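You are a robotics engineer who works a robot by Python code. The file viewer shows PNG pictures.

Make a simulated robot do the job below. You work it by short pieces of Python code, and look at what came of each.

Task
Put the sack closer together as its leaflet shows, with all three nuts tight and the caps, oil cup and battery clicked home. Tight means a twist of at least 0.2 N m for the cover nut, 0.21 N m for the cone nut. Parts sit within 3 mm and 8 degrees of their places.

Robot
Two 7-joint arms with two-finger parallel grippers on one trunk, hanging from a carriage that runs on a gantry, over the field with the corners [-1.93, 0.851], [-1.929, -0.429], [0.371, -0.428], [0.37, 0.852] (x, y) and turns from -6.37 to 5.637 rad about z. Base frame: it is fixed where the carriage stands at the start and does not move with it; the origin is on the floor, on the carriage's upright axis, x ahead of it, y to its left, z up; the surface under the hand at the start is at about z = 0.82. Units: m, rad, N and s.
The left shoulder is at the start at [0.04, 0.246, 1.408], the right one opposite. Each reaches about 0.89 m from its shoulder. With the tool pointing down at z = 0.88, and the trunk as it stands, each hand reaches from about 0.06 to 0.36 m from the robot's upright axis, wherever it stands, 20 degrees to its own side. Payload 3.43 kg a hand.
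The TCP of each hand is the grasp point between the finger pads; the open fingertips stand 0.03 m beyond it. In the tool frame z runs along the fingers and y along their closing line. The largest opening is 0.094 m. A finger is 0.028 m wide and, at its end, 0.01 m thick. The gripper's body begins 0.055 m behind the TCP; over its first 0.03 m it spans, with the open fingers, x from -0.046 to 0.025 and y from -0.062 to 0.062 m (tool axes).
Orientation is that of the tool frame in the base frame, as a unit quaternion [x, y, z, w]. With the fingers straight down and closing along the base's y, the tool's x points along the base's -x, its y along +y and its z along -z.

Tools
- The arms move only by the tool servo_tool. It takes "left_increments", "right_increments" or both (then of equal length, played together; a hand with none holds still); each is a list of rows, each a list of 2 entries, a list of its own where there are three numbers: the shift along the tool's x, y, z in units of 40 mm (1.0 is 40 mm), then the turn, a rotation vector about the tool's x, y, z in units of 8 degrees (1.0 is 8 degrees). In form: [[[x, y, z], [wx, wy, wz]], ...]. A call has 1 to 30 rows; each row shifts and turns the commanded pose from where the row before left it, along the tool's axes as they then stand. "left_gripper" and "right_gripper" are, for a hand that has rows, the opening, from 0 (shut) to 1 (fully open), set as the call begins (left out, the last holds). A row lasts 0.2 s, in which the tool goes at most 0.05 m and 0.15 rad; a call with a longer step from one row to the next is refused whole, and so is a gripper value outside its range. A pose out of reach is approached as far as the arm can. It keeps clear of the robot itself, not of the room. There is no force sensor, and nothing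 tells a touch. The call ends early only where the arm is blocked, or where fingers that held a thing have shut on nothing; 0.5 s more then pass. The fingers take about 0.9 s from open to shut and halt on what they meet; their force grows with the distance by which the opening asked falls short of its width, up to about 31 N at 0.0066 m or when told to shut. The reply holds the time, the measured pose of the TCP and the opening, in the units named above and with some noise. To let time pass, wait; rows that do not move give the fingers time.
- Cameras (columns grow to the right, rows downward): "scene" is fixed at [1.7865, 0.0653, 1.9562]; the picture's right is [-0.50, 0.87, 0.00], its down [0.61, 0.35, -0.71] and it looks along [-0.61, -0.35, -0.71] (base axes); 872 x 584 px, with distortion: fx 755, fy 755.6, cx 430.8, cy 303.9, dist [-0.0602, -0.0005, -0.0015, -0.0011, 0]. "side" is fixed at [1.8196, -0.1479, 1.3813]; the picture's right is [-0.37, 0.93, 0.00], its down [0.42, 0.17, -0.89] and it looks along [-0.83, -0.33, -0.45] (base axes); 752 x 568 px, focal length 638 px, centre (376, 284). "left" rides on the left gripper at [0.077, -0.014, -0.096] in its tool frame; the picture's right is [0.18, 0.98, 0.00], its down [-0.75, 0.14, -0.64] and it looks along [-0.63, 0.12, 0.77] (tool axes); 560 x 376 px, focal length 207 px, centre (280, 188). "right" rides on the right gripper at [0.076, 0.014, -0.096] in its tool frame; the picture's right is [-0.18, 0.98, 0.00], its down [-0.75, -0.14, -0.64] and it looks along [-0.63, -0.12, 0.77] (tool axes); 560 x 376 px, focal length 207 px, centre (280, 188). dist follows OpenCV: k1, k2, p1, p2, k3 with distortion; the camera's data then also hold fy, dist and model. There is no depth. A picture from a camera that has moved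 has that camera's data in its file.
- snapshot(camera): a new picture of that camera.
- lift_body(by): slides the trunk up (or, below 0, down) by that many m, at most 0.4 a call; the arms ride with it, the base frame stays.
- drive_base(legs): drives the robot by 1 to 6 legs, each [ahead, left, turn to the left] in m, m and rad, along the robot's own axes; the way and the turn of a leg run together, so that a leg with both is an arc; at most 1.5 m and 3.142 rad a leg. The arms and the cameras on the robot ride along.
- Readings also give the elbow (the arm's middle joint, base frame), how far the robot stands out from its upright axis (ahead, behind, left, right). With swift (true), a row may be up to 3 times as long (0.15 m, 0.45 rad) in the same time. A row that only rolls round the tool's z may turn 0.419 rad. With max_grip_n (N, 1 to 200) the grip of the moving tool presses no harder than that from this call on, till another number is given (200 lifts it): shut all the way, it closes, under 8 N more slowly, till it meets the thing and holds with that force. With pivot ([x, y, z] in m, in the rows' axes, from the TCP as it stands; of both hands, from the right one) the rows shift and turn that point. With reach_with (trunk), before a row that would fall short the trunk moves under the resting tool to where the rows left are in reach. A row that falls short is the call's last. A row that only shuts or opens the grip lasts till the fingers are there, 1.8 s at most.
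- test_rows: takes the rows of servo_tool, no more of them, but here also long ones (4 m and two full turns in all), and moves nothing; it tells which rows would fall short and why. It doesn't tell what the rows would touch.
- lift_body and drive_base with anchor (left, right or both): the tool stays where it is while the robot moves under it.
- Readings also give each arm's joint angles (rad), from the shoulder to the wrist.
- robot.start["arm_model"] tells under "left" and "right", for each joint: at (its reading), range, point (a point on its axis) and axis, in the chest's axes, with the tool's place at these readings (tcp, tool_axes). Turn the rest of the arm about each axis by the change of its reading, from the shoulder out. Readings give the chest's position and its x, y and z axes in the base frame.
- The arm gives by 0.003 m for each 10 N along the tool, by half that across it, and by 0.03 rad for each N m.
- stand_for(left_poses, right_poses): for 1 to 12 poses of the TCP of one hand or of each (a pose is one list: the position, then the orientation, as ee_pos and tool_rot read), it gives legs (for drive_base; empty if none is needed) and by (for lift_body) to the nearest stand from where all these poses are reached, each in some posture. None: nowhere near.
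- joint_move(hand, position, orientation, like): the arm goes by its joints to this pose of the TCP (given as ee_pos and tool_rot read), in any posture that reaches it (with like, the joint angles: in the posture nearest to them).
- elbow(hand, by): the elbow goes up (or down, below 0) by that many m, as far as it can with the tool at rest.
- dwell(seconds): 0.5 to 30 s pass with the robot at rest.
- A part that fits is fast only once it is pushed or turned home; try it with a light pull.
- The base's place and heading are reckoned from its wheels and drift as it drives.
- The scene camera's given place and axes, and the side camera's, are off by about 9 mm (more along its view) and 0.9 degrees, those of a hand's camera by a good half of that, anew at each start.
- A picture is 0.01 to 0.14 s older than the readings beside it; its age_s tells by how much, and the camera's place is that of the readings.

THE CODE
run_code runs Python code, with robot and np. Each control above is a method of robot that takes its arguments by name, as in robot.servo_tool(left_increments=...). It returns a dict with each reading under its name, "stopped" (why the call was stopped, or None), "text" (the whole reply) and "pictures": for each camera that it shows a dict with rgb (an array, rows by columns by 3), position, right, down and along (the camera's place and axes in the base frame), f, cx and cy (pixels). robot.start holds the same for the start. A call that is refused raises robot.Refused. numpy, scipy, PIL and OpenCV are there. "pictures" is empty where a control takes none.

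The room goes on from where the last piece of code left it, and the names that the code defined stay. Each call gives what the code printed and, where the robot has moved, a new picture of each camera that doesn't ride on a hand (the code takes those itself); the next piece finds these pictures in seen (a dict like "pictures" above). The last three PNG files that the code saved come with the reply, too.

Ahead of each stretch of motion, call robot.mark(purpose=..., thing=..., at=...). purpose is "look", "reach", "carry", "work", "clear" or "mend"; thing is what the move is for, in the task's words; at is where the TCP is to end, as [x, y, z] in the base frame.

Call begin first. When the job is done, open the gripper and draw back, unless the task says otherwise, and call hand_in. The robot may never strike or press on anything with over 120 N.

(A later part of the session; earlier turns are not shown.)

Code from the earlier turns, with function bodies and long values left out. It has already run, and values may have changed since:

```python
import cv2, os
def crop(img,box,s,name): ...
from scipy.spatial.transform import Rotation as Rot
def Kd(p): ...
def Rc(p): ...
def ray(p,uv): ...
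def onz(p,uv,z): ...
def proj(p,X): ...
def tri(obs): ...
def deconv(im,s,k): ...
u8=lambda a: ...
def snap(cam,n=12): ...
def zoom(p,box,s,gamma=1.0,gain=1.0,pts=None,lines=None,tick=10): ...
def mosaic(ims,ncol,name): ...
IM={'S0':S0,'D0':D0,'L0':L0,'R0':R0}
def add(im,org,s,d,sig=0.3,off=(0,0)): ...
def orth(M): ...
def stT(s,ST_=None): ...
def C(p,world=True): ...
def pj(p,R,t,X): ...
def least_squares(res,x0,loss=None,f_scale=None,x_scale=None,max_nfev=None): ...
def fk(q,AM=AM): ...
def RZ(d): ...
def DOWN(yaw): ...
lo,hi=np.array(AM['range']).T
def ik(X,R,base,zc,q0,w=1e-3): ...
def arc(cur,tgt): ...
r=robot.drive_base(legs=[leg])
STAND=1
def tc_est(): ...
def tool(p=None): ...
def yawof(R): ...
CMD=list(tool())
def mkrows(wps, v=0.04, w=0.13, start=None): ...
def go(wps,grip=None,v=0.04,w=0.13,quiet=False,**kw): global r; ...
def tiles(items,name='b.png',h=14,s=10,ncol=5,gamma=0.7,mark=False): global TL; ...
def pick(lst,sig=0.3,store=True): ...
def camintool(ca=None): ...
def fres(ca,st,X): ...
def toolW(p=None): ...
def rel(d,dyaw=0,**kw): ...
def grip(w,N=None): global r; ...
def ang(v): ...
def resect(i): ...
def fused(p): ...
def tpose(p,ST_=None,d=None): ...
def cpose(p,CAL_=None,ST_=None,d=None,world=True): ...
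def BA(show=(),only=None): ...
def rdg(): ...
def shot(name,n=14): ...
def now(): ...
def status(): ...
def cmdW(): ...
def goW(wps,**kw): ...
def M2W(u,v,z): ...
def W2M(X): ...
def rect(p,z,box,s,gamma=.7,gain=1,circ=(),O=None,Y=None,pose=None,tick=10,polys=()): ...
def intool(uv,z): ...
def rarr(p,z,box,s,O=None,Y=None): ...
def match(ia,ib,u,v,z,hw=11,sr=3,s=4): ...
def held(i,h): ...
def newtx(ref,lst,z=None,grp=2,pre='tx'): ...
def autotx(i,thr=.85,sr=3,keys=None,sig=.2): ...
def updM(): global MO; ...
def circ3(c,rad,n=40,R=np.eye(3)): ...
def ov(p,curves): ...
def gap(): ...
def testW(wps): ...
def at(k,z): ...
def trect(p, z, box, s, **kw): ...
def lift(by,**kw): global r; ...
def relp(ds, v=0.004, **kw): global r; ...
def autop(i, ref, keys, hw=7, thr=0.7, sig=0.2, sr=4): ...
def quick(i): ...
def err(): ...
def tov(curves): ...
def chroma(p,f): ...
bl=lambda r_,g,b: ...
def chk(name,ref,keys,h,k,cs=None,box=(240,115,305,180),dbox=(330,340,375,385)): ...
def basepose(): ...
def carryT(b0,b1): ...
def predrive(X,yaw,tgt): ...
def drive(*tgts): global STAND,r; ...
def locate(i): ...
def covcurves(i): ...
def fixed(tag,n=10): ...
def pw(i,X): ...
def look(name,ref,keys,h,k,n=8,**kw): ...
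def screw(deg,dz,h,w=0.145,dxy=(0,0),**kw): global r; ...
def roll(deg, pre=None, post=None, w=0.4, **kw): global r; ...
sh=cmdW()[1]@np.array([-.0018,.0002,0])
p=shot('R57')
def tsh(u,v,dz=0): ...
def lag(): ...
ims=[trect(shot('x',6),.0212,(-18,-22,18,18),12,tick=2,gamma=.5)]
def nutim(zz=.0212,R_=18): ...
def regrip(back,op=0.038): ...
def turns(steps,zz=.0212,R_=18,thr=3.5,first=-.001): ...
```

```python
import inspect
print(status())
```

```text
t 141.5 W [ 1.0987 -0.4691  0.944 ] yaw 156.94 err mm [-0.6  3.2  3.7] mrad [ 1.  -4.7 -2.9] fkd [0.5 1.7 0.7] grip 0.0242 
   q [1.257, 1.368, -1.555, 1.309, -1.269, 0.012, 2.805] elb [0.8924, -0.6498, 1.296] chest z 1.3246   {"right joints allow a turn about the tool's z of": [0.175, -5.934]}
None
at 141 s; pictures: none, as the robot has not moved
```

```python
robot.mark(purpose='work',thing='cover nut',at=[float(x) for x in CMD[0]])
regrip(322)
turns((60,60,50,50,50,50))
```

```text
t 142.2 W [ 1.0986 -0.4696  0.9438] yaw 156.92 err mm [-0.7  2.7  2.5] mrad [ 0.8 -4.5 -3.1] fkd [0.8 1.3 0.6] grip 0.038 
   q [1.257, 1.368, -1.555, 1.307, -1.269, 0.012, 2.803] elb [0.8924, -0.6498, 1.296] chest z 1.3246   {"right joints allow a turn about the tool's z of": [0.175, -5.934]}
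t 145.9 W [ 1.0982 -0.4707  0.9432] yaw 118.91 err mm [-1.1  1.6  1.8] mrad [ 1.9 -0.4 -3.3] fkd [ 0.2 -1.1 -1.3] grip 0.038 
   q [1.614, 1.358, -2.011, 1.335, -1.185, 0.099, -2.763] elb [0.8941, -0.6447, 1.3155] chest z 1.3217   {"right joints allow a turn about the tool's z of": [5.76, -0.175]}
t 146.6 W [ 1.0987 -0.4701  0.9434] yaw 118.88 err mm [-0.6  2.2  2. ] mrad [ 3.  -1.3 -4. ] fkd [ 0.8 -0.1 -0.7] grip 0.0252 
   q [1.614, 1.358, -2.009, 1.335, -1.183, 0.099, -2.761] elb [0.8941, -0.6447, 1.3155] chest z 1.3217   {"right joints allow a turn about the tool's z of": [5.76, -0.175]}
   lag cam/ee/fk [-3.8 -3.4 -4.7]
t 148.2 W [ 1.0985 -0.4693  0.9428] yaw 58.67 err mm [-0.8  3.   2.8] mrad [ 0.3 -5.3 -7.5] fkd [ 1.7 -0.   0.7] grip 0.0242 
   q [1.545, 1.361, -1.927, 1.33, -1.196, 0.08, -1.719] elb [0.8994, -0.6447, 1.3099] chest z 1.3241   {"right joints allow a turn about the tool's z of": [4.712, -1.222]}
   lag cam/ee/fk [-6.5 -7.8 -8.3]
t 149.7 W [ 1.0991 -0.4686  0.9428] yaw 359.01 err mm [-0.2  3.7  3.1] mrad [ 2.8 -6.3 -1.6] fkd [1.1 0.9 1.5] grip 0.0242 
   q [1.442, 1.368, -1.792, 1.325, -1.22, 0.056, -0.695] elb [0.8961, -0.6478, 1.3031] chest z 1.3241   {"right joints allow a turn about the tool's z of": [3.665, -2.269]}
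   lag cam/ee/fk [-1.8 -2.5 -0.8]
t 151.0 W [ 1.0995 -0.4689  0.9428] yaw 309.14 err mm [0.2 3.4 3.3] mrad [-1.  -1.   0.7] fkd [1.3 1.3 0.9] grip 0.0242 
   q [1.443, 1.361, -1.794, 1.314, -1.225, 0.059, 0.173] elb [0.8944, -0.6418, 1.3053] chest z 1.3241   {"right joints allow a turn about the tool's z of": [2.793, -3.142]}
   lag cam/ee/fk [0.8 1.2 0.3]
t 152.3 W [ 1.0991 -0.4698  0.9426] yaw 258.88 err mm [-0.2  2.5  3.4] mrad [-0.5 -0.7 -3.8] fkd [1.  1.2 0.7] grip 0.0242 
   q [1.356, 1.365, -1.684, 1.309, -1.246, 0.04, 1.037] elb [0.8916, -0.6466, 1.299] chest z 1.3241   {"right joints allow a turn about the tool's z of": [1.92, -4.014]}
   lag cam/ee/fk [-2.8 -4.1 -4.7]
t 153.6 W [ 1.0989 -0.4703  0.9418] yaw 209.11 err mm [-0.4  2.   2.8] mrad [-1.6 -1.1  0. ] fkd [ 0.3 -0.7 -0.1] grip 0.0242 
   q [1.351, 1.365, -1.676, 1.311, -1.251, 0.037, 1.906] elb [0.8937, -0.6451, 1.2962] chest z 1.3225   {"right joints allow a turn about the tool's z of": [1.047, -4.887]}
   lag cam/ee/fk [ 0.3 -0.7  0.3]
t 154.9 W [ 1.099  -0.4701  0.9417] yaw 158.80 err mm [-0.3  2.2  3. ] mrad [-4.2  0.3 -5.3] fkd [ 0.9 -1.   1. ] grip 0.0241 
   q [1.267, 1.365, -1.566, 1.302, -1.274, 0.016, 2.77] elb [0.8932, -0.6479, 1.2936] chest z 1.3225   {"right joints allow a turn about the tool's z of": [0.175, -5.76]}
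   lag cam/ee/fk [-4.6 -5.5 -5.8]
turned 320
at 155 s; pictures: scene, side, b.png
```

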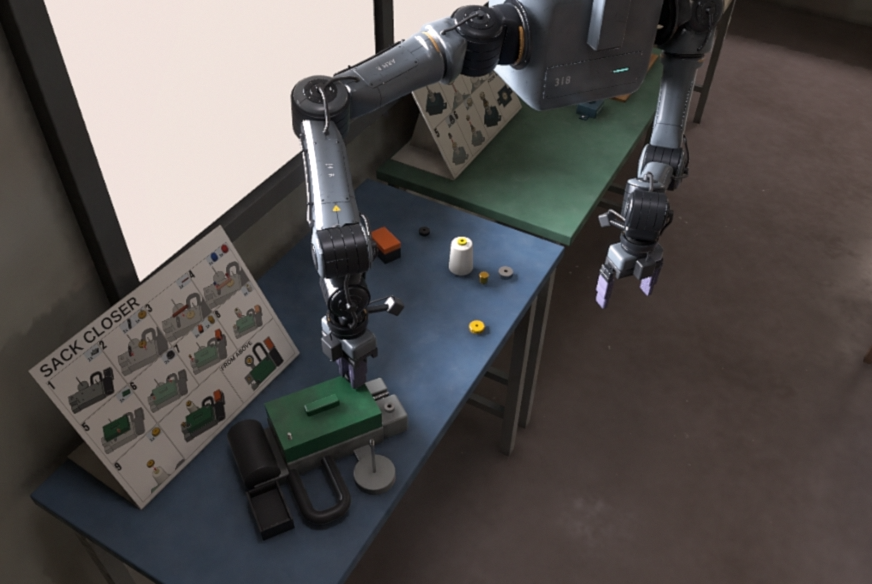

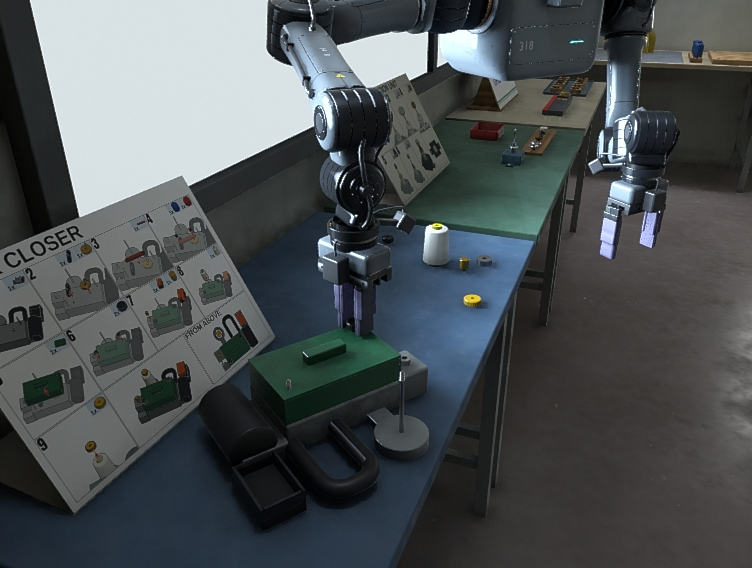

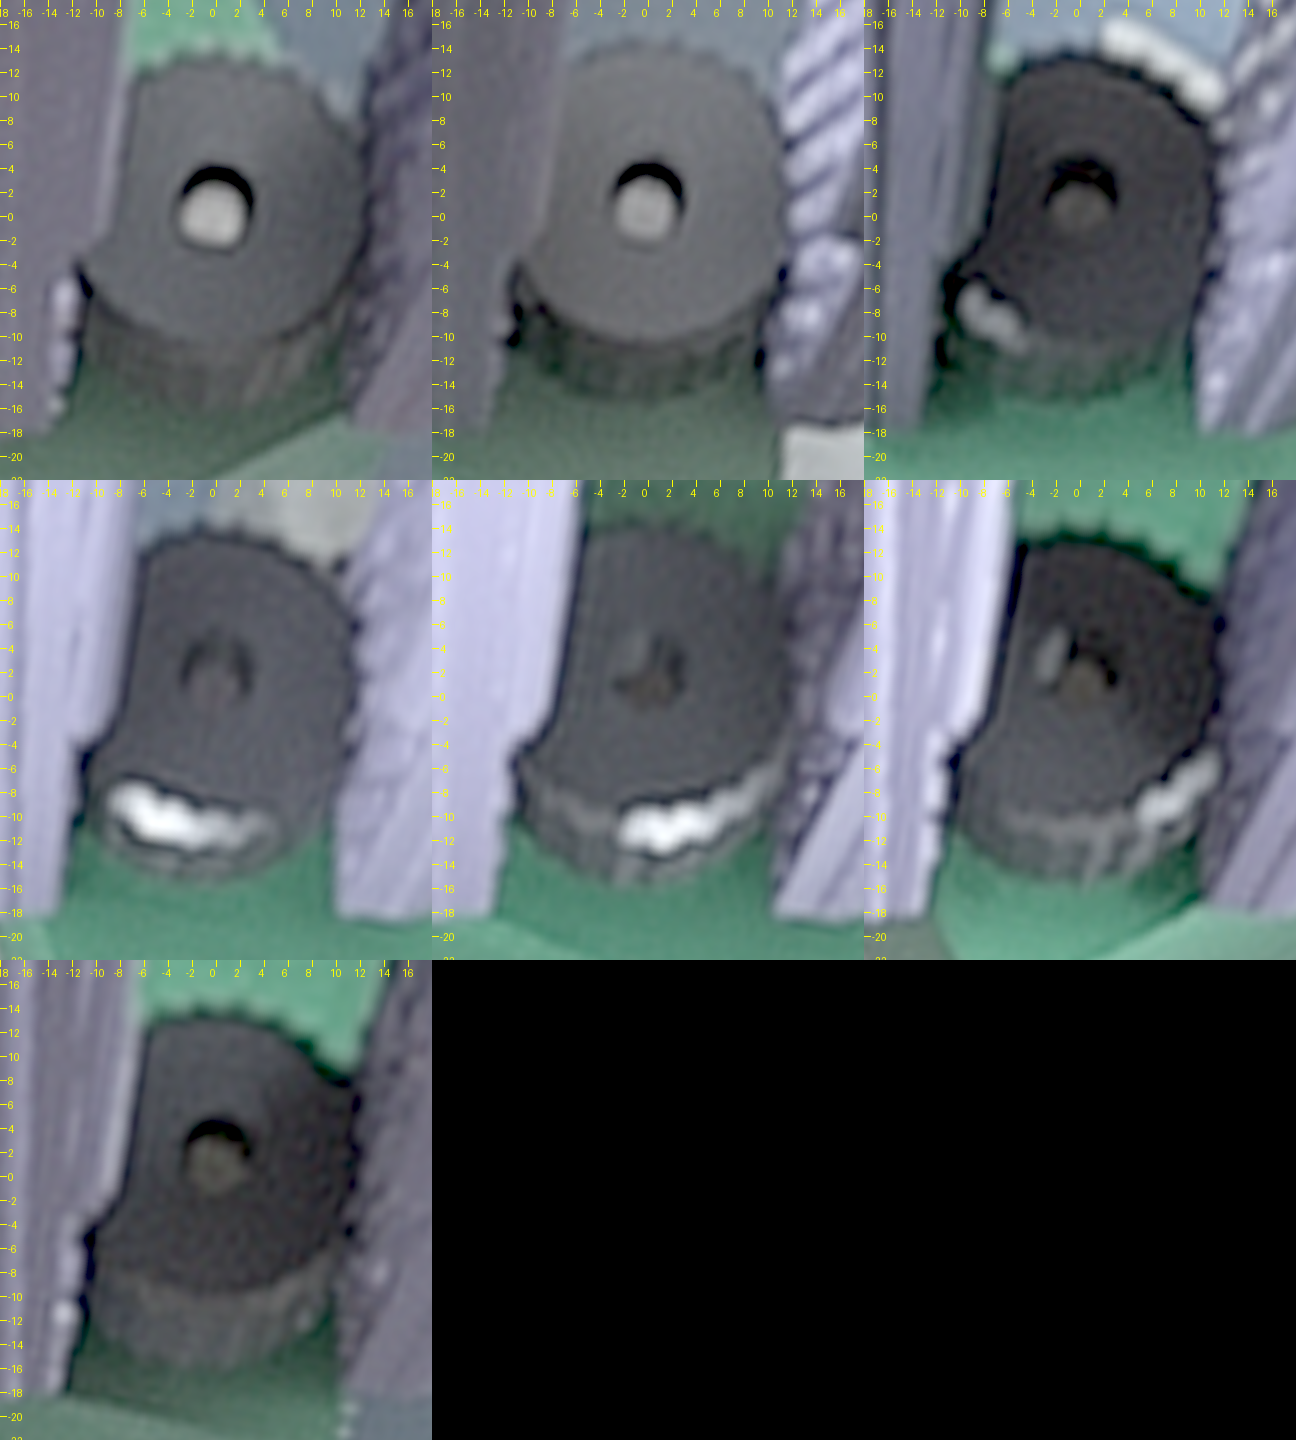

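```python
from PIL import Image
M_=np.array(Image.open('b.png').convert('RGB'));print(M_.shape)
T4=[M_[(k//3)*480:(k//3+1)*480,(k%3)*432:(k%3+1)*432] for k in range(7)]
cs=[(0.1,1.2),(0,1.5),(0,2.1),(0,1.6),(0,1.2),(0,1.2),(0,2.0)]
out=[]
for t,c in zip(T4,cs):
    th=np.radians(np.linspace(130,-150,1400));rr=np.linspace(18,9,150)
    X=(c[0]+rr[:,None]*np.cos(th)+18)*12;Y=(18-(c[1]+rr[:,None]*np.sin(th)))*12
    o=cv2.remap(t,X.astype('f4'),Y.astype('f4'),cv2.INTER_CUBIC)
    for a in range(120,-150,-15):
        x=int((130-a)*5);o[:12,x]=(255,255,0);o[-12:,x]=(255,255,0)
    out.append(o)
Image.fromarray(np.vstack(out)).save('c.png')
```

```text
(1440, 1296, 3)
at 155 s; pictures: c.png
```

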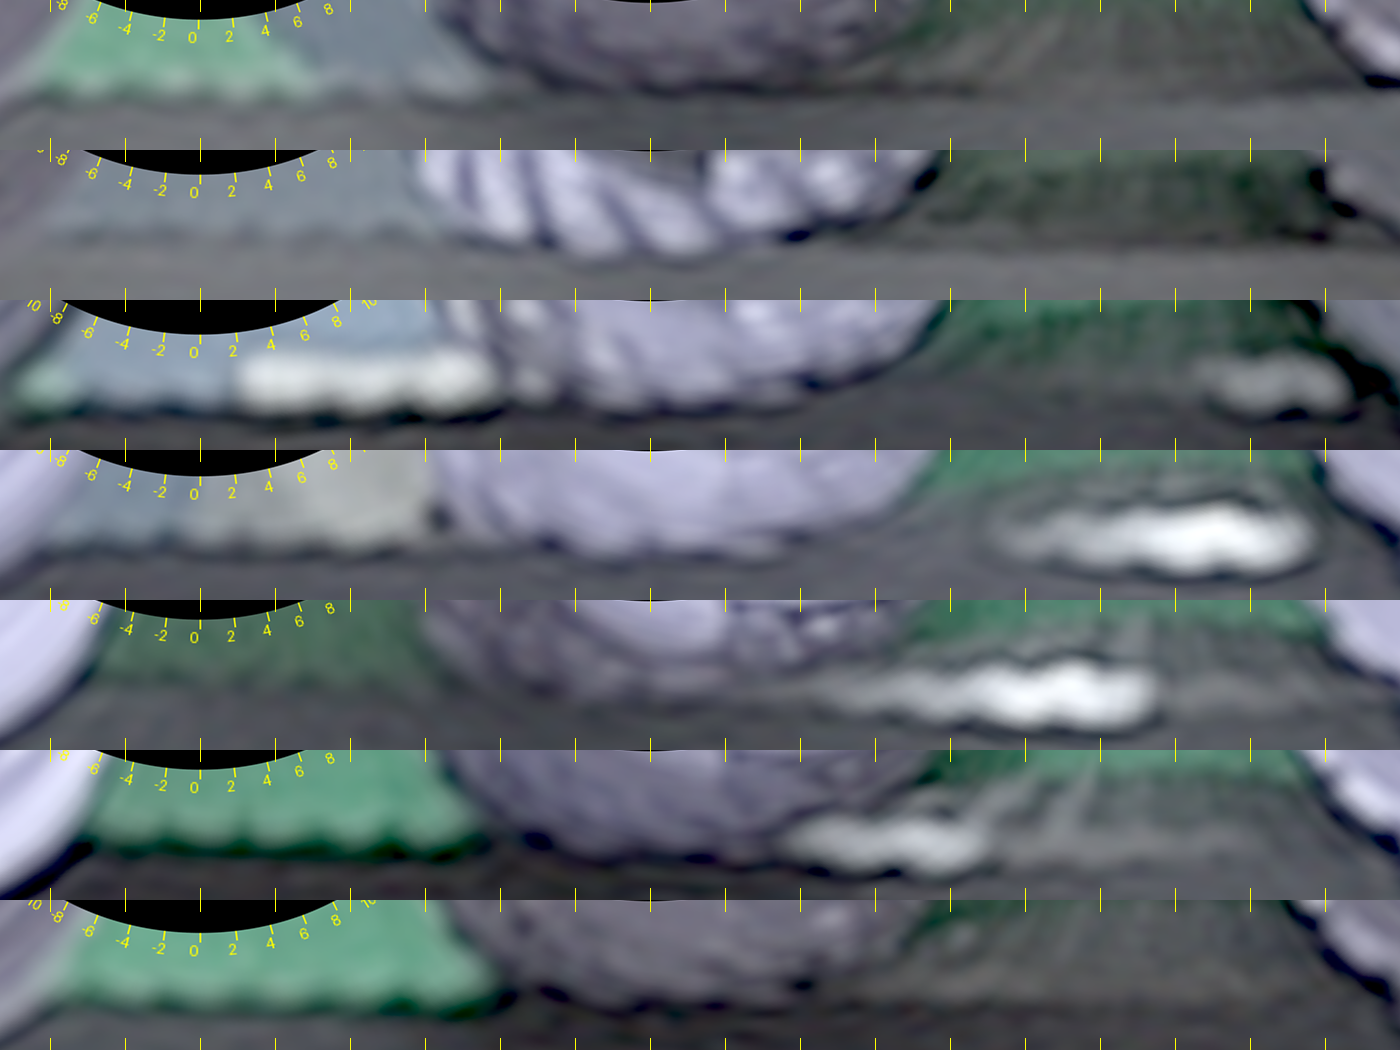

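```python
def regrip(back,op=0.038,up=.001):
    relp([(0,0,up)],grip=op,v=.01);roll(-back);grip(0)
def unwrap(ims,R_=18,r0=9,name='c.png',cs=None):
    out=[];s=216/R_
    for k,t in enumerate(ims):
        t=np.array(t.convert('RGB'));c=(0,1.2) if cs is None else cs[k]
        th=np.radians(np.linspace(130,-150,1400));rr=np.linspace(R_-1,r0,130)
        X=(c[0]+rr[:,None]*np.cos(th)+R_)*s;Y=(R_-(c[1]+rr[:,None]*np.sin(th)))*s
        o=cv2.remap(t,X.astype('f4'),Y.astype('f4'),cv2.INTER_CUBIC)
        for a in range(120,-150,-15):
            x=int((130-a)*5);o[:12,x]=(255,255,0);o[-12:,x]=(255,255,0)
        out.append(o)
    Image.fromarray(np.vstack(out)).save(name)
def turns(steps,zz=.0212,R_=18,thr=3.5,first=-.0005,pitch=.0013,w=.3):
    global NI
    l0=lag().mean();ims=[nutim(zz,R_)];tot=0
    for k,a in enumerate(steps):
        roll(a,pre=(0,0,(first if k==0 else 0)-a/360*pitch),w=w);l=lag();ims.append(nutim(zz,R_));tot+=a
        if l.mean()>thr or r['stopped']: break
    NI=ims;mosaic(ims,3,'b.png');unwrap(ims,R_,R_/2);print('turned',tot,r['stopped'])
regrip(320,up=.0015)
turns((65,55,50,50,50,50))
```

```text
t 155.8 W [ 1.0995 -0.4717  0.9422] yaw 158.69 err mm [0.2 0.6 2. ] mrad [-0.9 -7.9 -7.2] fkd [ 0.1 -1.  -0.6] grip 0.0383 
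   q [1.264, 1.372, -1.566, 1.311, -1.265, 0.012, 2.773] elb [0.893, -0.647, 1.2922] chest z 1.3225   {"right joints allow a turn about the tool's z of": [0.175, -5.76]}
t 159.1 W [ 1.0988 -0.4705  0.9421] yaw 119.30 err mm [-0.4  1.8  1.8] mrad [ 1.2 -5.   3.3] fkd [1.3 0.5 0. ] grip 0.0383 
   q [1.621, 1.354, -2.026, 1.333, -1.173, 0.101, -2.766] elb [0.8986, -0.6436, 1.3173] chest z 1.3229   {"right joints allow a turn about the tool's z of": [5.76, -0.175]}
t 159.9 W [ 1.0982 -0.4701  0.9416] yaw 119.22 err mm [-1.1  2.2  1.4] mrad [ 1.5 -4.4  2. ] fkd [1.7 0.1 0.1] grip 0.0246 
   q [1.62, 1.354, -2.026, 1.333, -1.173, 0.103, -2.765] elb [0.8987, -0.6416, 1.3121] chest z 1.3229   {"right joints allow a turn about the tool's z of": [5.76, -0.175]}
   lag cam/ee/fk [1.7 2.1 2.3]
t 161.5 W [ 1.0982 -0.4696  0.9419] yaw 53.79 err mm [-1.1  2.7  2.4] mrad [-2.8 -6.2 -5.5] fkd [ 1.4 -0.2 -0.1] grip 0.0241 
   q [1.506, 1.361, -1.876, 1.326, -1.208, 0.068, -1.641] elb [0.8956, -0.6448, 1.3085] chest z 1.3228   {"right joints allow a turn about the tool's z of": [4.712, -1.396]}
   lag cam/ee/fk [-6.1 -6.4 -4.1]
t 163.0 W [ 1.0983 -0.4692  0.9419] yaw 358.79 err mm [-1.   3.1  2.6] mrad [-4.1 -3.6 -5.4] fkd [ 0.9  0.2 -1. ] grip 0.024 
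   q [1.459, 1.36, -1.82, 1.319, -1.22, 0.059, -0.688] elb [0.8969, -0.6403, 1.3075] chest z 1.3236   {"right joints allow a turn about the tool's z of": [3.665, -2.269]}
   lag cam/ee/fk [-5.3 -6.5 -4.6]
t 164.3 W [ 1.0991 -0.4691  0.9421] yaw 309.00 err mm [-0.2  3.2  3. ] mrad [-0.5  1.4 -1.9] fkd [ 0.8  0.5 -0.9] grip 0.024 
   q [1.445, 1.36, -1.799, 1.312, -1.225, 0.063, 0.175] elb [0.8989, -0.6433, 1.3042] chest z 1.3231   {"right joints allow a turn about the tool's z of": [2.793, -3.142]}
   lag cam/ee/fk [-0.2 -3.3 -2.3]
t 165.6 W [ 1.0993 -0.4692  0.9417] yaw 259.55 err mm [-0.   3.1  2.8] mrad [ 3.1 -0.8  7.8] fkd [ 0.8 -0.2 -0.3] grip 0.024 
   q [1.358, 1.367, -1.689, 1.309, -1.241, 0.045, 1.025] elb [0.8889, -0.647, 1.2968] chest z 1.3232   {"right joints allow a turn about the tool's z of": [1.92, -4.014]}
   lag cam/ee/fk [9.  8.7 5.9]
turned 220 None
at 166 s; pictures: scene, side, b.png, c.png
```

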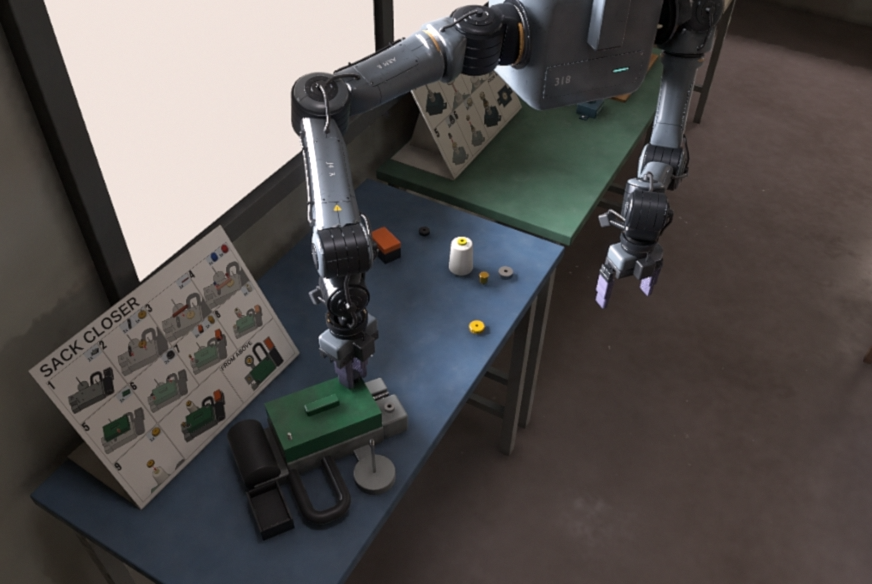

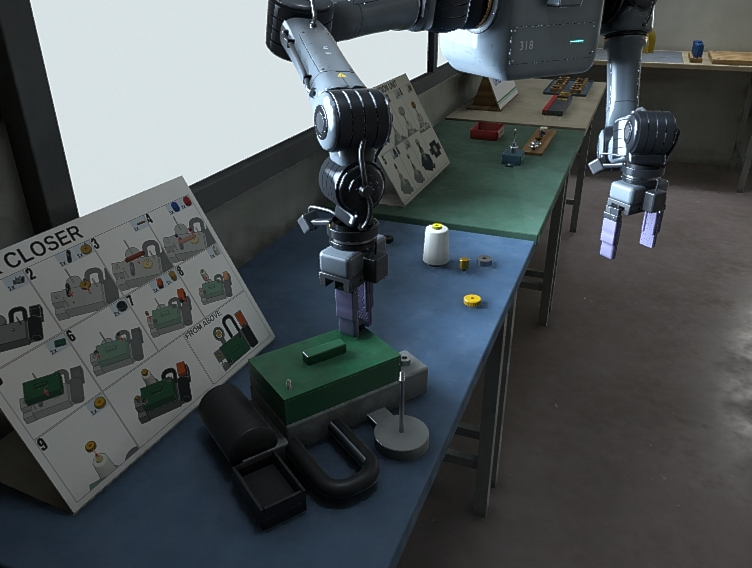

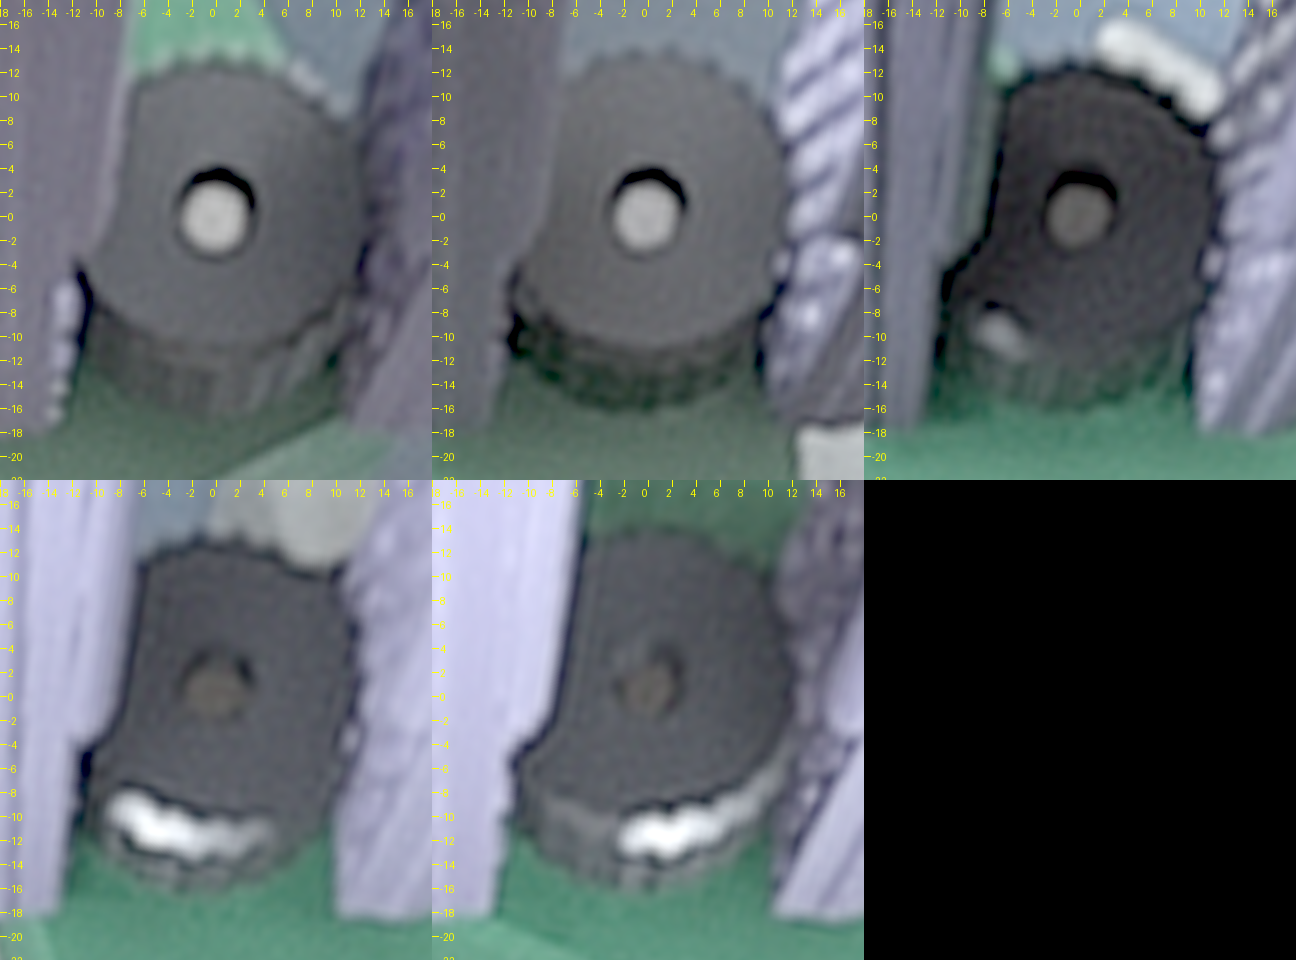

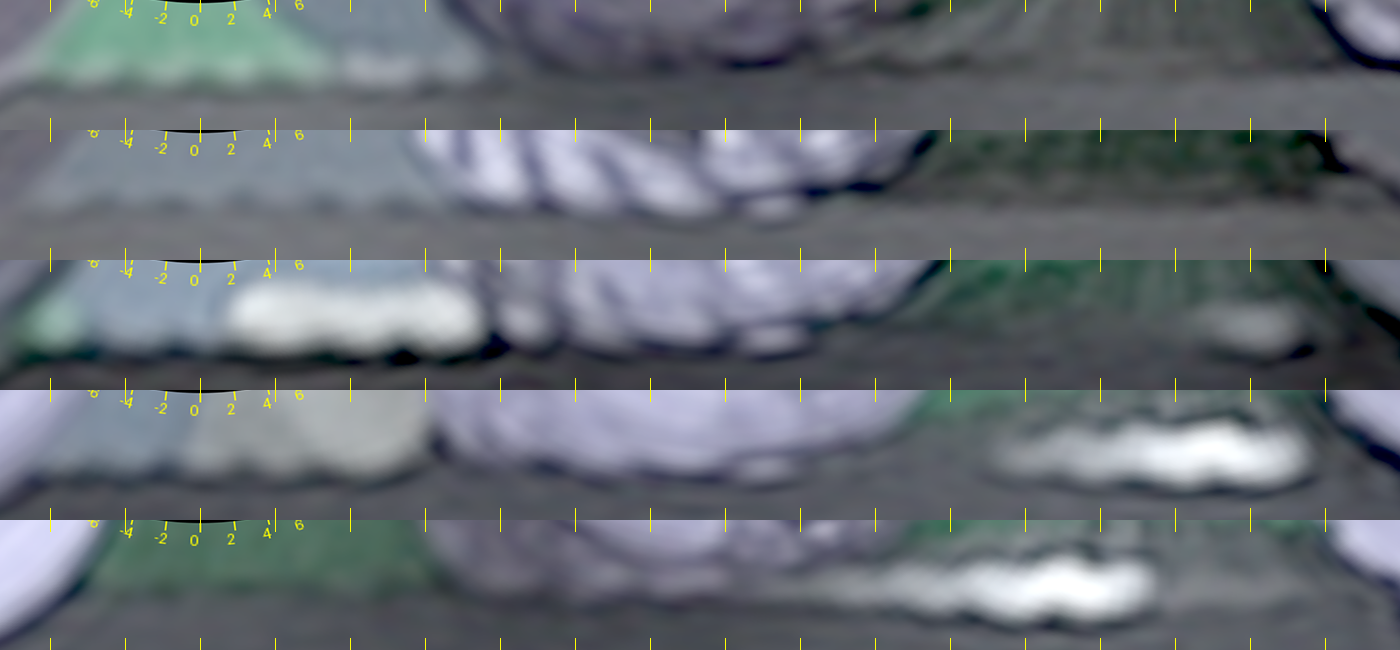

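```python
NI0=NI
turns((20,),first=0,pitch=0,w=.15)
unwrap([NI0[0],NI0[3]]+NI)
```

```text
lag cam/ee/fk [9.  8.7 5.9]
t 167.2 W [ 1.0992 -0.47    0.9413] yaw 239.51 err mm [-0.1  2.3  2.3] mrad [ 2.  -4.2  7.1] fkd [ 0.2  0.6 -0.2] grip 0.0246 
   q [1.325, 1.368, -1.648, 1.312, -1.248, 0.031, 1.372] elb [0.8958, -0.6467, 1.2989] chest z 1.3232   {"right joints allow a turn about the tool's z of": [1.571, -4.363]}
   lag cam/ee/fk [7.  6.6 7.6]
turned 20 None
at 167 s; pictures: scene, side, b.png, c.png
```

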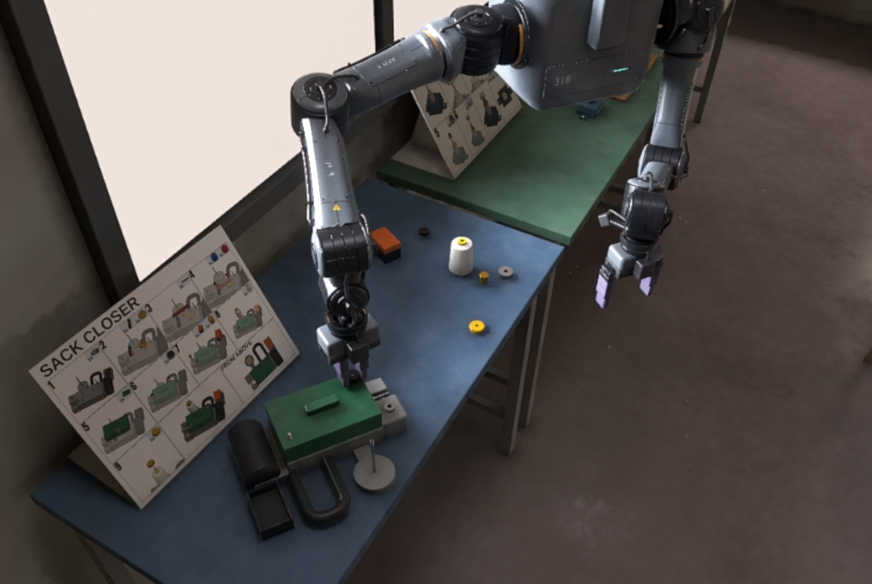

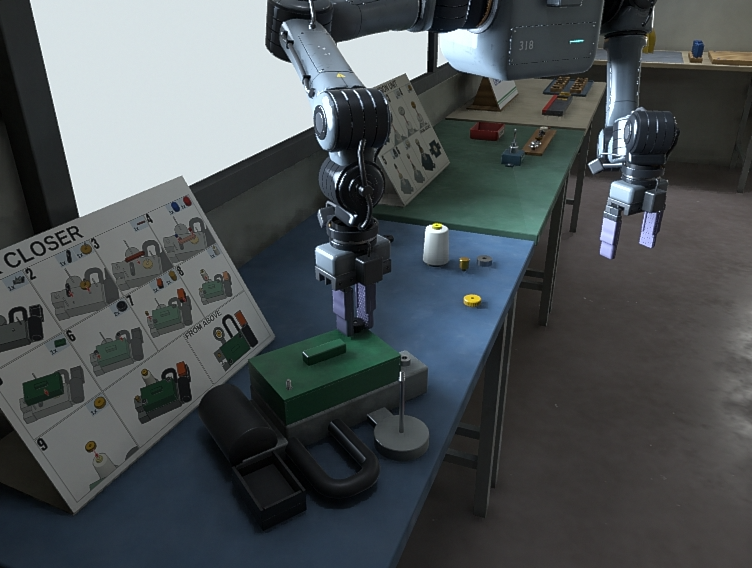

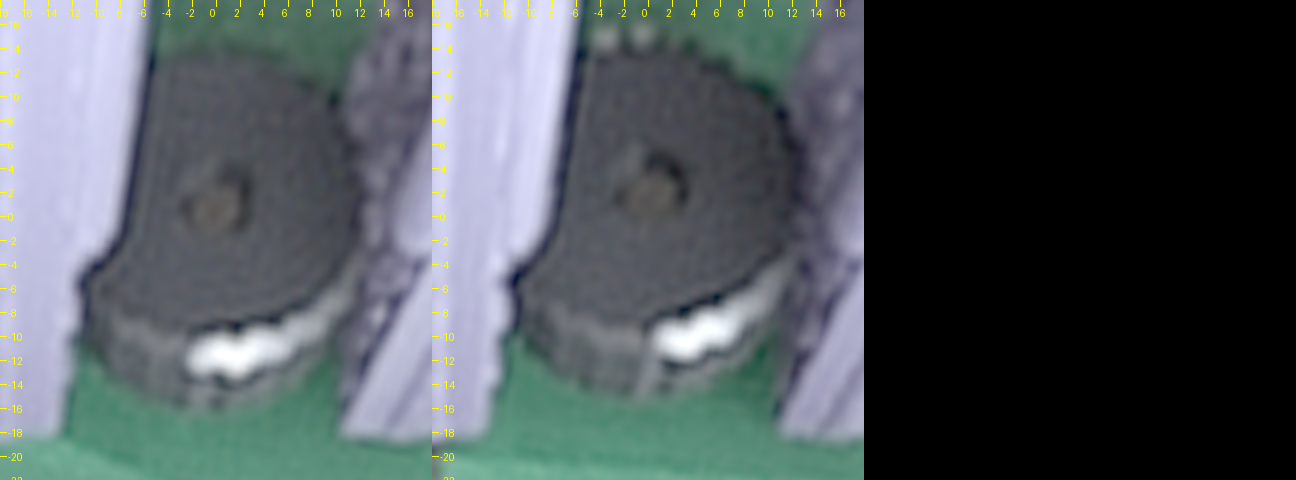

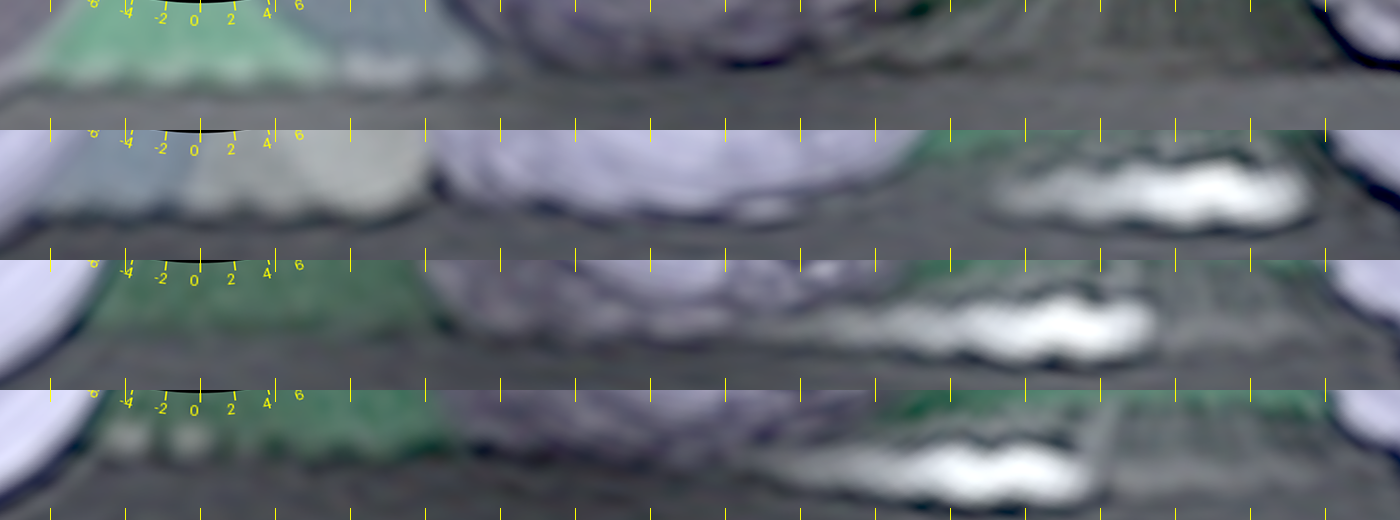

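```python
q0=np.array(r['right_joint angles']);print(lo,hi,basepose(),r['left_ee_pos'],r.get('left_elbow'))
print({k:r[k] for k in r if k not in('pictures','text')})
for nm,X,yaw,B,zc in [('stud2',at('stud2',.945),320,(.368,-.40,70),1.323),('stud2',at('stud2',.945),320,(.368,-.40,70),1.27),('stud2',at('stud2',.945),320,(.368,-.36,60),1.27),('stud2',at('stud2',.945),320,(.368,-.391,51),1.27),('stud2',at('stud2',.945),320,(.368,-.391,51),1.323),
    ('nut1',at('nut1',.8545),300,(-.1,-.30,40),1.323),('nut1',at('nut1',.8545),300,(-.1,-.30,51),1.323),('nut1',at('nut1',.8545),300,(-.05,-.35,60),1.323),('nut1',at('nut1',.8545),300,(0.,-.35,70),1.323),('nut1',at('nut1',.8545),300,(0.1,-.30,70),1.323)]:
    q,e,pts=ik(X,DOWN(yaw),B,zc,q0*[1,1,1,1,1,1,0]);print(nm,B,zc,q.round(2),'err %.4f'%e,'sh',pts[1].round(3),'elb',pts[3].round(3),'reach %.3f'%np.linalg.norm(pts[5]-pts[1]))
```

```text
[-1.1519 -0.4014 -2.5656  0.0349 -1.4661 -2.0071 -3.002 ] [2.9671 2.5656 2.5656 2.5133 1.4661 2.0071 3.002 ] [ 0.3648 -0.3911  0.8891] [0.6454, -0.1181, 0.9309] [0.3088, -0.1637, 1.0028]
{'stopped': None, 'clock': 167.2, 'left_ee_pos': [0.6454, -0.1181, 0.9309], 'left_tool_rot': [-0.43, 0.903, 0.0, 0.0], 'left_grip_width': 0.0942, 'left_joint angles': [0.237, -0.11, -0.77, 1.742, 0.211, -1.997, 0.579], 'left_elbow': [0.3088, -0.1637, 1.0028], 'right_ee_pos': [1.1013, -0.4705, 0.9405], 'right_tool_rot': [-0.496, 0.868, 0.0, 0.002], 'right_grip_width': 0.0246, 'right_joint angles': [1.325, 1.368, -1.648, 1.312, -1.248, 0.031, 1.372], 'right_elbow': [0.8958, -0.6467, 1.2989], "right joints allow a turn about the tool's z of": [1.571, -4.363], 'trunk travel left (down, up)': [-0.477, 0.304], 'robot x, y, heading': [0.3665, -0.3901, 0.884], 'stands out': [0.45, 0.094, 0.309, 0.673], 'chest position':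 [0.3648, -0.3911, 1.3232], 'chest axes': [[0.6301, 0.7765, 0.0002], [-0.7765, 0.6301, -0.0001], [-0.0002, -0.0001, 1.0]]}
stud2 (0.368, -0.4, 70) 1.323 [ 1.31  1.29 -2.41  0.39 -0.86  0.91 -0.16] err 0.0000 sh [ 0.613 -0.447  1.323] elb [ 0.949 -0.459  1.272] reach 0.675
stud2 (0.368, -0.4, 70) 1.27 [ 1.56  1.3  -2.53  0.36 -1.09  0.88 -0.36] err 0.0000 sh [ 0.613 -0.447  1.27 ] elb [ 0.952 -0.456  1.243] reach 0.662
stud2 (0.368, -0.36, 60) 1.27 [ 1.38  1.04 -2.56  0.15 -1.02  1.08 -0.32] err 0.0037 sh [ 0.601 -0.448  1.27 ] elb [ 0.936 -0.437  1.209] reach 0.669
stud2 (0.368, -0.391, 51) 1.27 [ 1.5   0.83 -2.56  0.25 -1.    0.95 -0.21] err 0.0147 sh [ 0.585 -0.515  1.27 ] elb [ 0.92  -0.48   1.226] reach 0.670
stud2 (0.368, -0.391, 51) 1.323 [ 1.33  0.81 -2.56  0.18 -0.78  1.01 -0.03] err 0.0149 sh [ 0.585 -0.515  1.323] elb [ 0.912 -0.48   1.239] reach 0.682
nut1 (-0.1, -0.3, 40) 1.323 [ 1.11  1.42 -1.76  1.2  -0.94  0.16  0.01] err 0.0000 sh [ 0.089 -0.463  1.323] elb [ 0.354 -0.672  1.282] reach 0.590
nut1 (-0.1, -0.3, 51) 1.323 [ 1.15  1.68 -1.99  1.31 -0.75  0.24  0.09] err 0.0000 sh [ 0.117 -0.424  1.323] elb [ 0.373 -0.648  1.315] reach 0.578
nut1 (-0.05, -0.35, 60) 1.323 [ 1.35  1.97 -2.2   1.6  -0.74  0.06  0.15] err 0.0000 sh [ 0.183 -0.438  1.323] elb [ 0.406 -0.695  1.329] reach 0.521
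nut1 (0.0, -0.35, 70) 1.323 [ 1.45  2.36 -2.3   1.73 -0.76 -0.03  0.02] err 0.0000 sh [ 0.245 -0.397  1.323] elb [ 0.407 -0.696  1.329] reach 0.491
nut1 (0.1, -0.3, 70) 1.323 [ 0.66  1.96 -2.56  1.91  0.27 -0.02  0.36] err 0.0001 sh [ 0.345 -0.347  1.323] elb [ 0.615 -0.541  1.396] reach 0.456
at 167 s; pictures: none, as the robot has not moved
```

```python
def margin(X,R,B,zc,q0=np.array([1.3,1.3,-2.2,.5,-1,.6,0])):
    X=np.array(X);a,b=-.06,.08
    for _ in range(7):
        m=(a+b)/2;q,e,pts=ik(X+[m,0,0],R,B,zc,q0)
        if e<3e-4:a=m
        else:b=m
    return a
for B in [(.368,-.40,70),(.368,-.42,72),(.368,-.42,78)]:
    for zc in (1.2,1.26,1.323,1.38):
        print(B,zc,[round(margin(at('stud2',z),DOWN(320),B,zc),3) for z in (.94,.975)],ik(at('stud2',.945),DOWN(320),B,zc,np.array([1.3,1.3,-1.8,1.2,-1.2,0,0]))[0].round(2))
q_=Rot.from_matrix(DOWN(320)).as_quat().tolist()
print(robot.stand_for(right_poses=[list(map(float,at('stud2',z)))+q_ for z in (.94,.975)])['text'])
```

```text
(0.368, -0.4, 70) 1.2 [-0.06, -0.06] [-0.53  1.96 -0.67  0.86 -0.61  0.98  0.15]
(0.368, -0.4, 70) 1.26 [0.021, -0.002] [ 1.59  1.3  -2.56  0.34 -1.13  0.89 -0.4 ]
(0.368, -0.4, 70) 1.323 [0.028, 0.035] [ 1.32  1.3  -2.42  0.4  -0.85  0.91 -0.15]
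(0.368, -0.4, 70) 1.38 [0.008, 0.021] [ 1.    1.23 -2.34  0.34 -0.47  0.99  0.18]
(0.368, -0.42, 72) 1.2 [-0.06, -0.06] [-0.47  1.95 -0.7   0.86 -0.65  0.96  0.13]
(0.368, -0.42, 72) 1.26 [0.029, 0.001] [ 1.6   1.32 -2.52  0.35 -1.16  0.85 -0.41]
(0.368, -0.42, 72) 1.323 [0.03, 0.037] [ 1.31  1.32 -2.37  0.41 -0.89  0.88 -0.17]
(0.368, -0.42, 72) 1.38 [0.01, 0.022] [ 0.99  1.26 -2.3   0.36 -0.52  0.97  0.16]
(0.368, -0.42, 78) 1.2 [-0.06, -0.06] [-0.06  1.86 -1.02  0.79 -0.85  0.92 -0.08]
(0.368, -0.42, 78) 1.26 [0.045, 0.05] [ 1.44  1.44 -2.37  0.28 -1.19  0.87 -0.49]
(0.368, -0.42, 78) 1.323 [0.03, 0.04] [ 1.1   1.48 -2.16  0.46 -0.86  0.87 -0.18]
(0.368, -0.42, 78) 1.38 [0.011, 0.023] [ 0.66  1.4  -1.98  0.43 -0.46  0.95  0.18]
legs: [[-0.007, -0.0141, 0.0], [0.0, 0.0, 0.262]]
by: -0.1
at 167 s; pictures: scene, side
```

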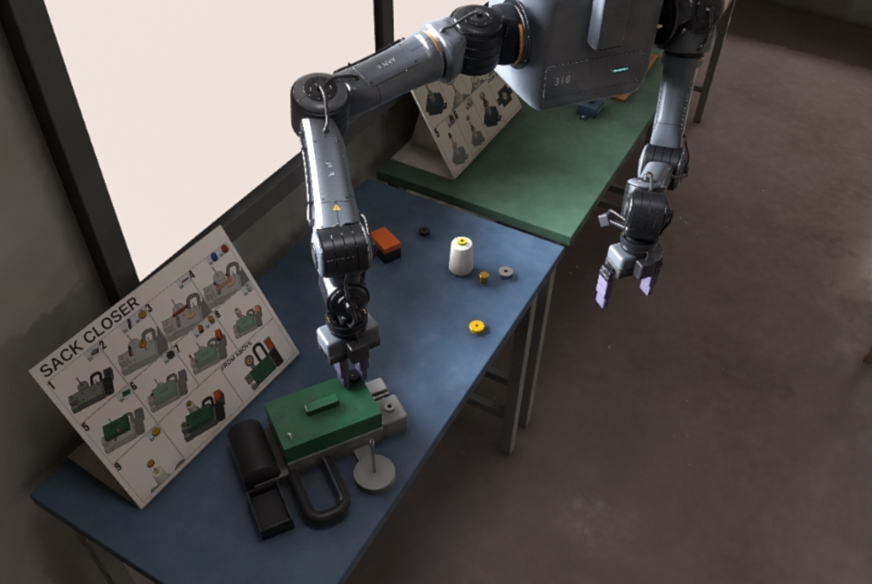

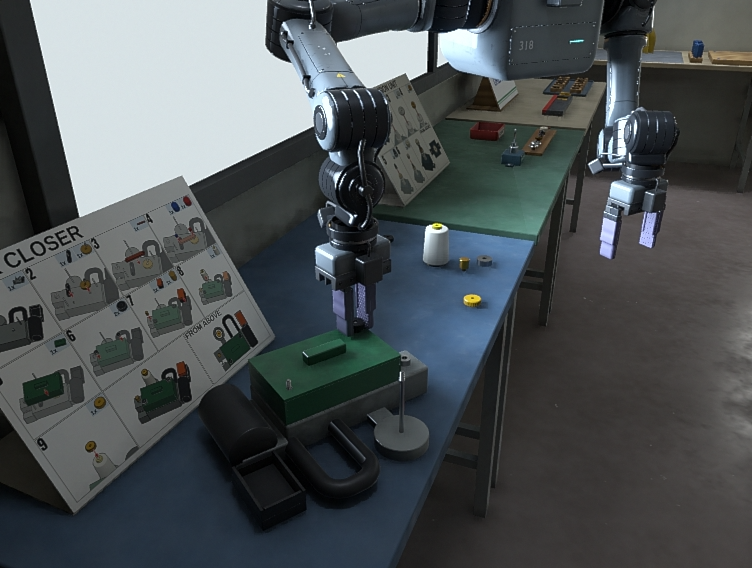

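```python
c0=cmdW()[0]
robot.mark(purpose='clear',thing='cover nut',at=[1.09,-.51,.985])
grip(.044)
goW([(c0+[0,0,.022],255),((1.09,-.51,.985),290)],v=.02)
p=shot('R58')
robot.mark(purpose='reach',thing='cover nut',at=[.586,-.615,.8545])
drive((-.09,-.30,42))
print(cmdW()[0],yawof(cmdW()[1]))
zoom(p,(160,60,440,300),4,.6).save('a.png')
```

```text
t 168.3 W [ 1.0997 -0.4709  0.9398] yaw 238.96 err mm [0.4 1.4 0.8] mrad [ 0.7 -3.4 -2.6] fkd [-0.1  0.1 -0.2] grip 0.0438 
   q [1.321, 1.368, -1.648, 1.309, -1.244, 0.031, 1.381] elb [0.8934, -0.6471, 1.2952] chest z 1.3232   {"right joints allow a turn about the tool's z of": [1.571, -4.363]}
t 170.2 W [ 1.0902 -0.5076  0.9861] yaw 289.90 err mm [0.2 2.4 1.1] mrad [ 6.8 -4.9 -1.8] fkd [-0.3 -0.5 -0.3] grip 0.0438 
   q [1.389, 1.506, -1.602, 1.421, -1.351, 0.021, 0.459] elb [0.8753, -0.6887, 1.3109] chest z 1.3232   {"right joints allow a turn about the tool's z of": [2.443, -3.491]}
base [-0.0893 -0.2994] 41.89 left [0.2303, -0.0752, 0.9331]
t 173.3 W [ 0.6087 -0.5295  0.9863] yaw 280.69 err mm [0.5 1.7 1.3] mrad [ 5.8 -5.8 -4.5] fkd [ 0.3 -0.3 -0.5] grip 0.0438 
   q [1.389, 1.506, -1.602, 1.419, -1.351, 0.021, 0.461] elb [0.371, -0.6717, 1.315] chest z 1.3235   {}
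[ 0.6082 -0.5312  0.985 ] 280.9451428480653
at 173 s; pictures: scene, side, a.png
```

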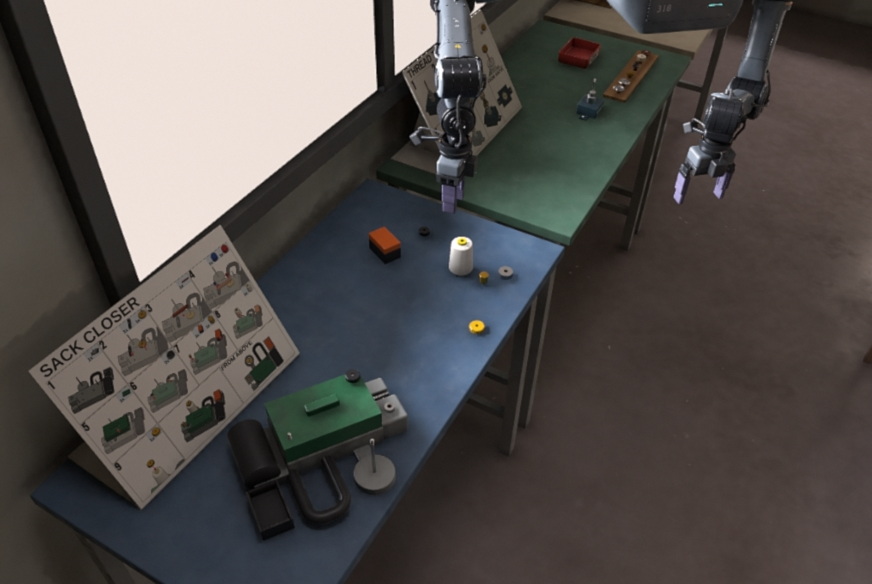

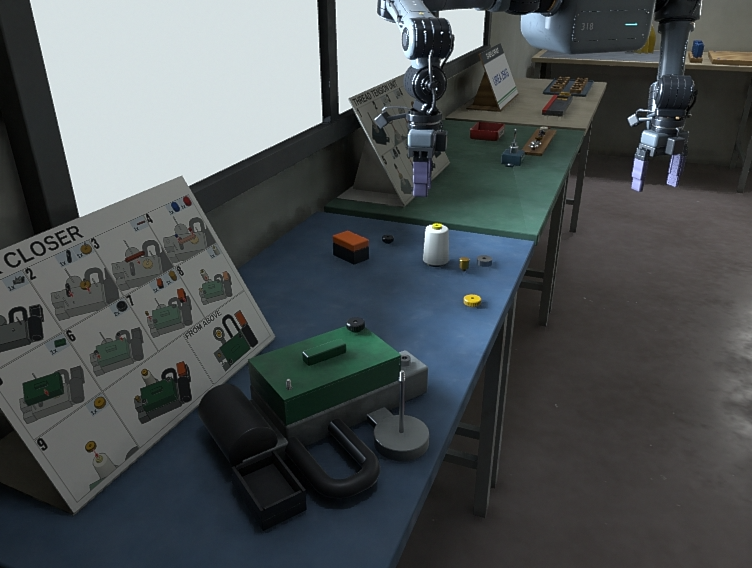

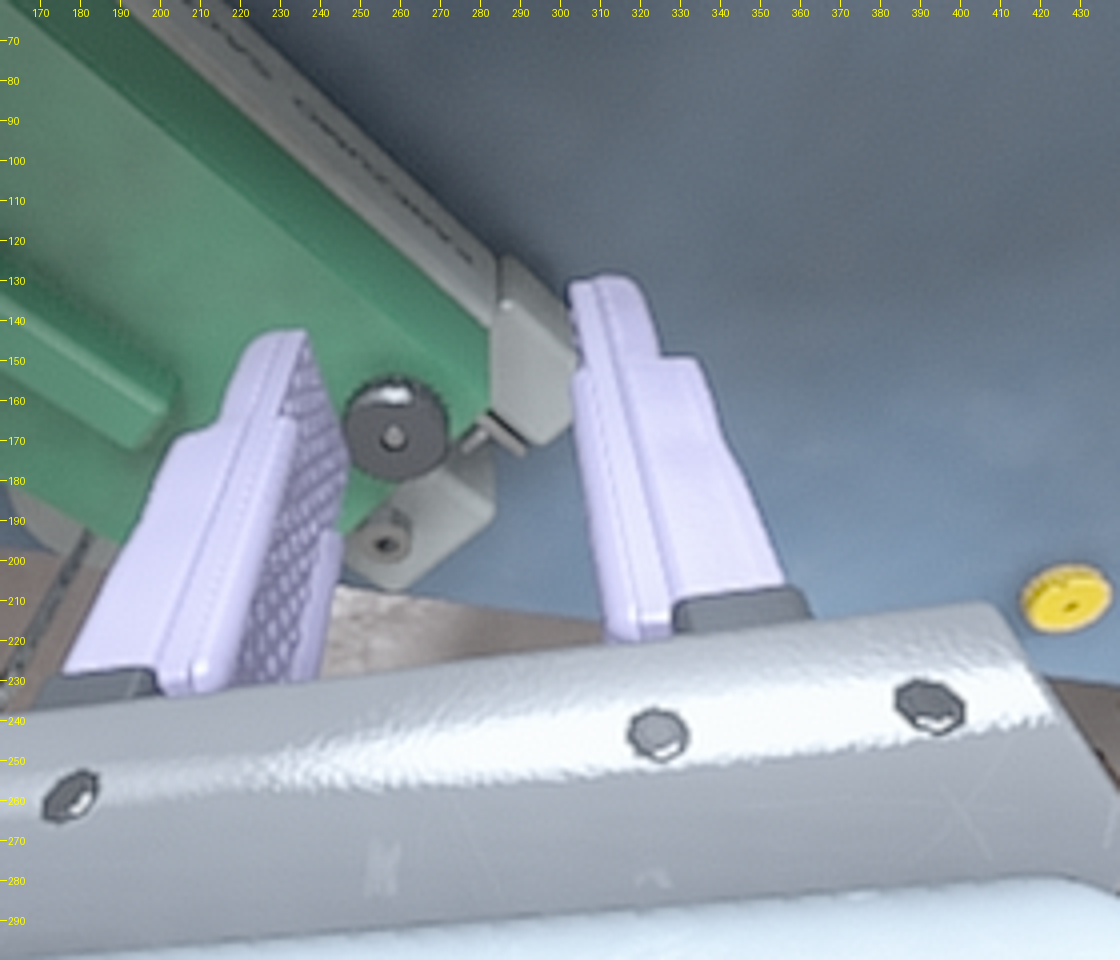

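```python
p=shot('R59');fixed('n1')
goW([(at('nut1',.93)+[.004,.012,0],325),(at('nut1',.888)+[-.0005,-.002,0],345)],v=.03)
p=shot('R60')
tiles([('R59',k) for k in ('nut1','cone','oil','grey','ynut')]+[('R60','nut1'),('R58','oilsock'),('R58','ynut'),('R58','stud1')],mark=True,h=18,s=8,ncol=5)
mosaic([zoom(IM[i],(0,0,560,376),2,.6,tick=50) for i in ('R59','R60')],1,'a.png')
```

```text
t 175.6 W [ 0.5854 -0.6142  0.8877] yaw 344.72 err mm [-0.1  2.7 -0.3] mrad [10.5 -5.6 -4.8] fkd [ 1.2 -0.1  0.7] grip 0.0438 
   q [1.145, 1.562, -1.735, 1.337, -0.981, 0.131, -0.759] elb [0.352, -0.6905, 1.3032] chest z 1.3235   {"right joints allow a turn about the tool's z of": [3.665, -2.094]}
at 176 s; pictures: scene, side, b.png, a.png
```

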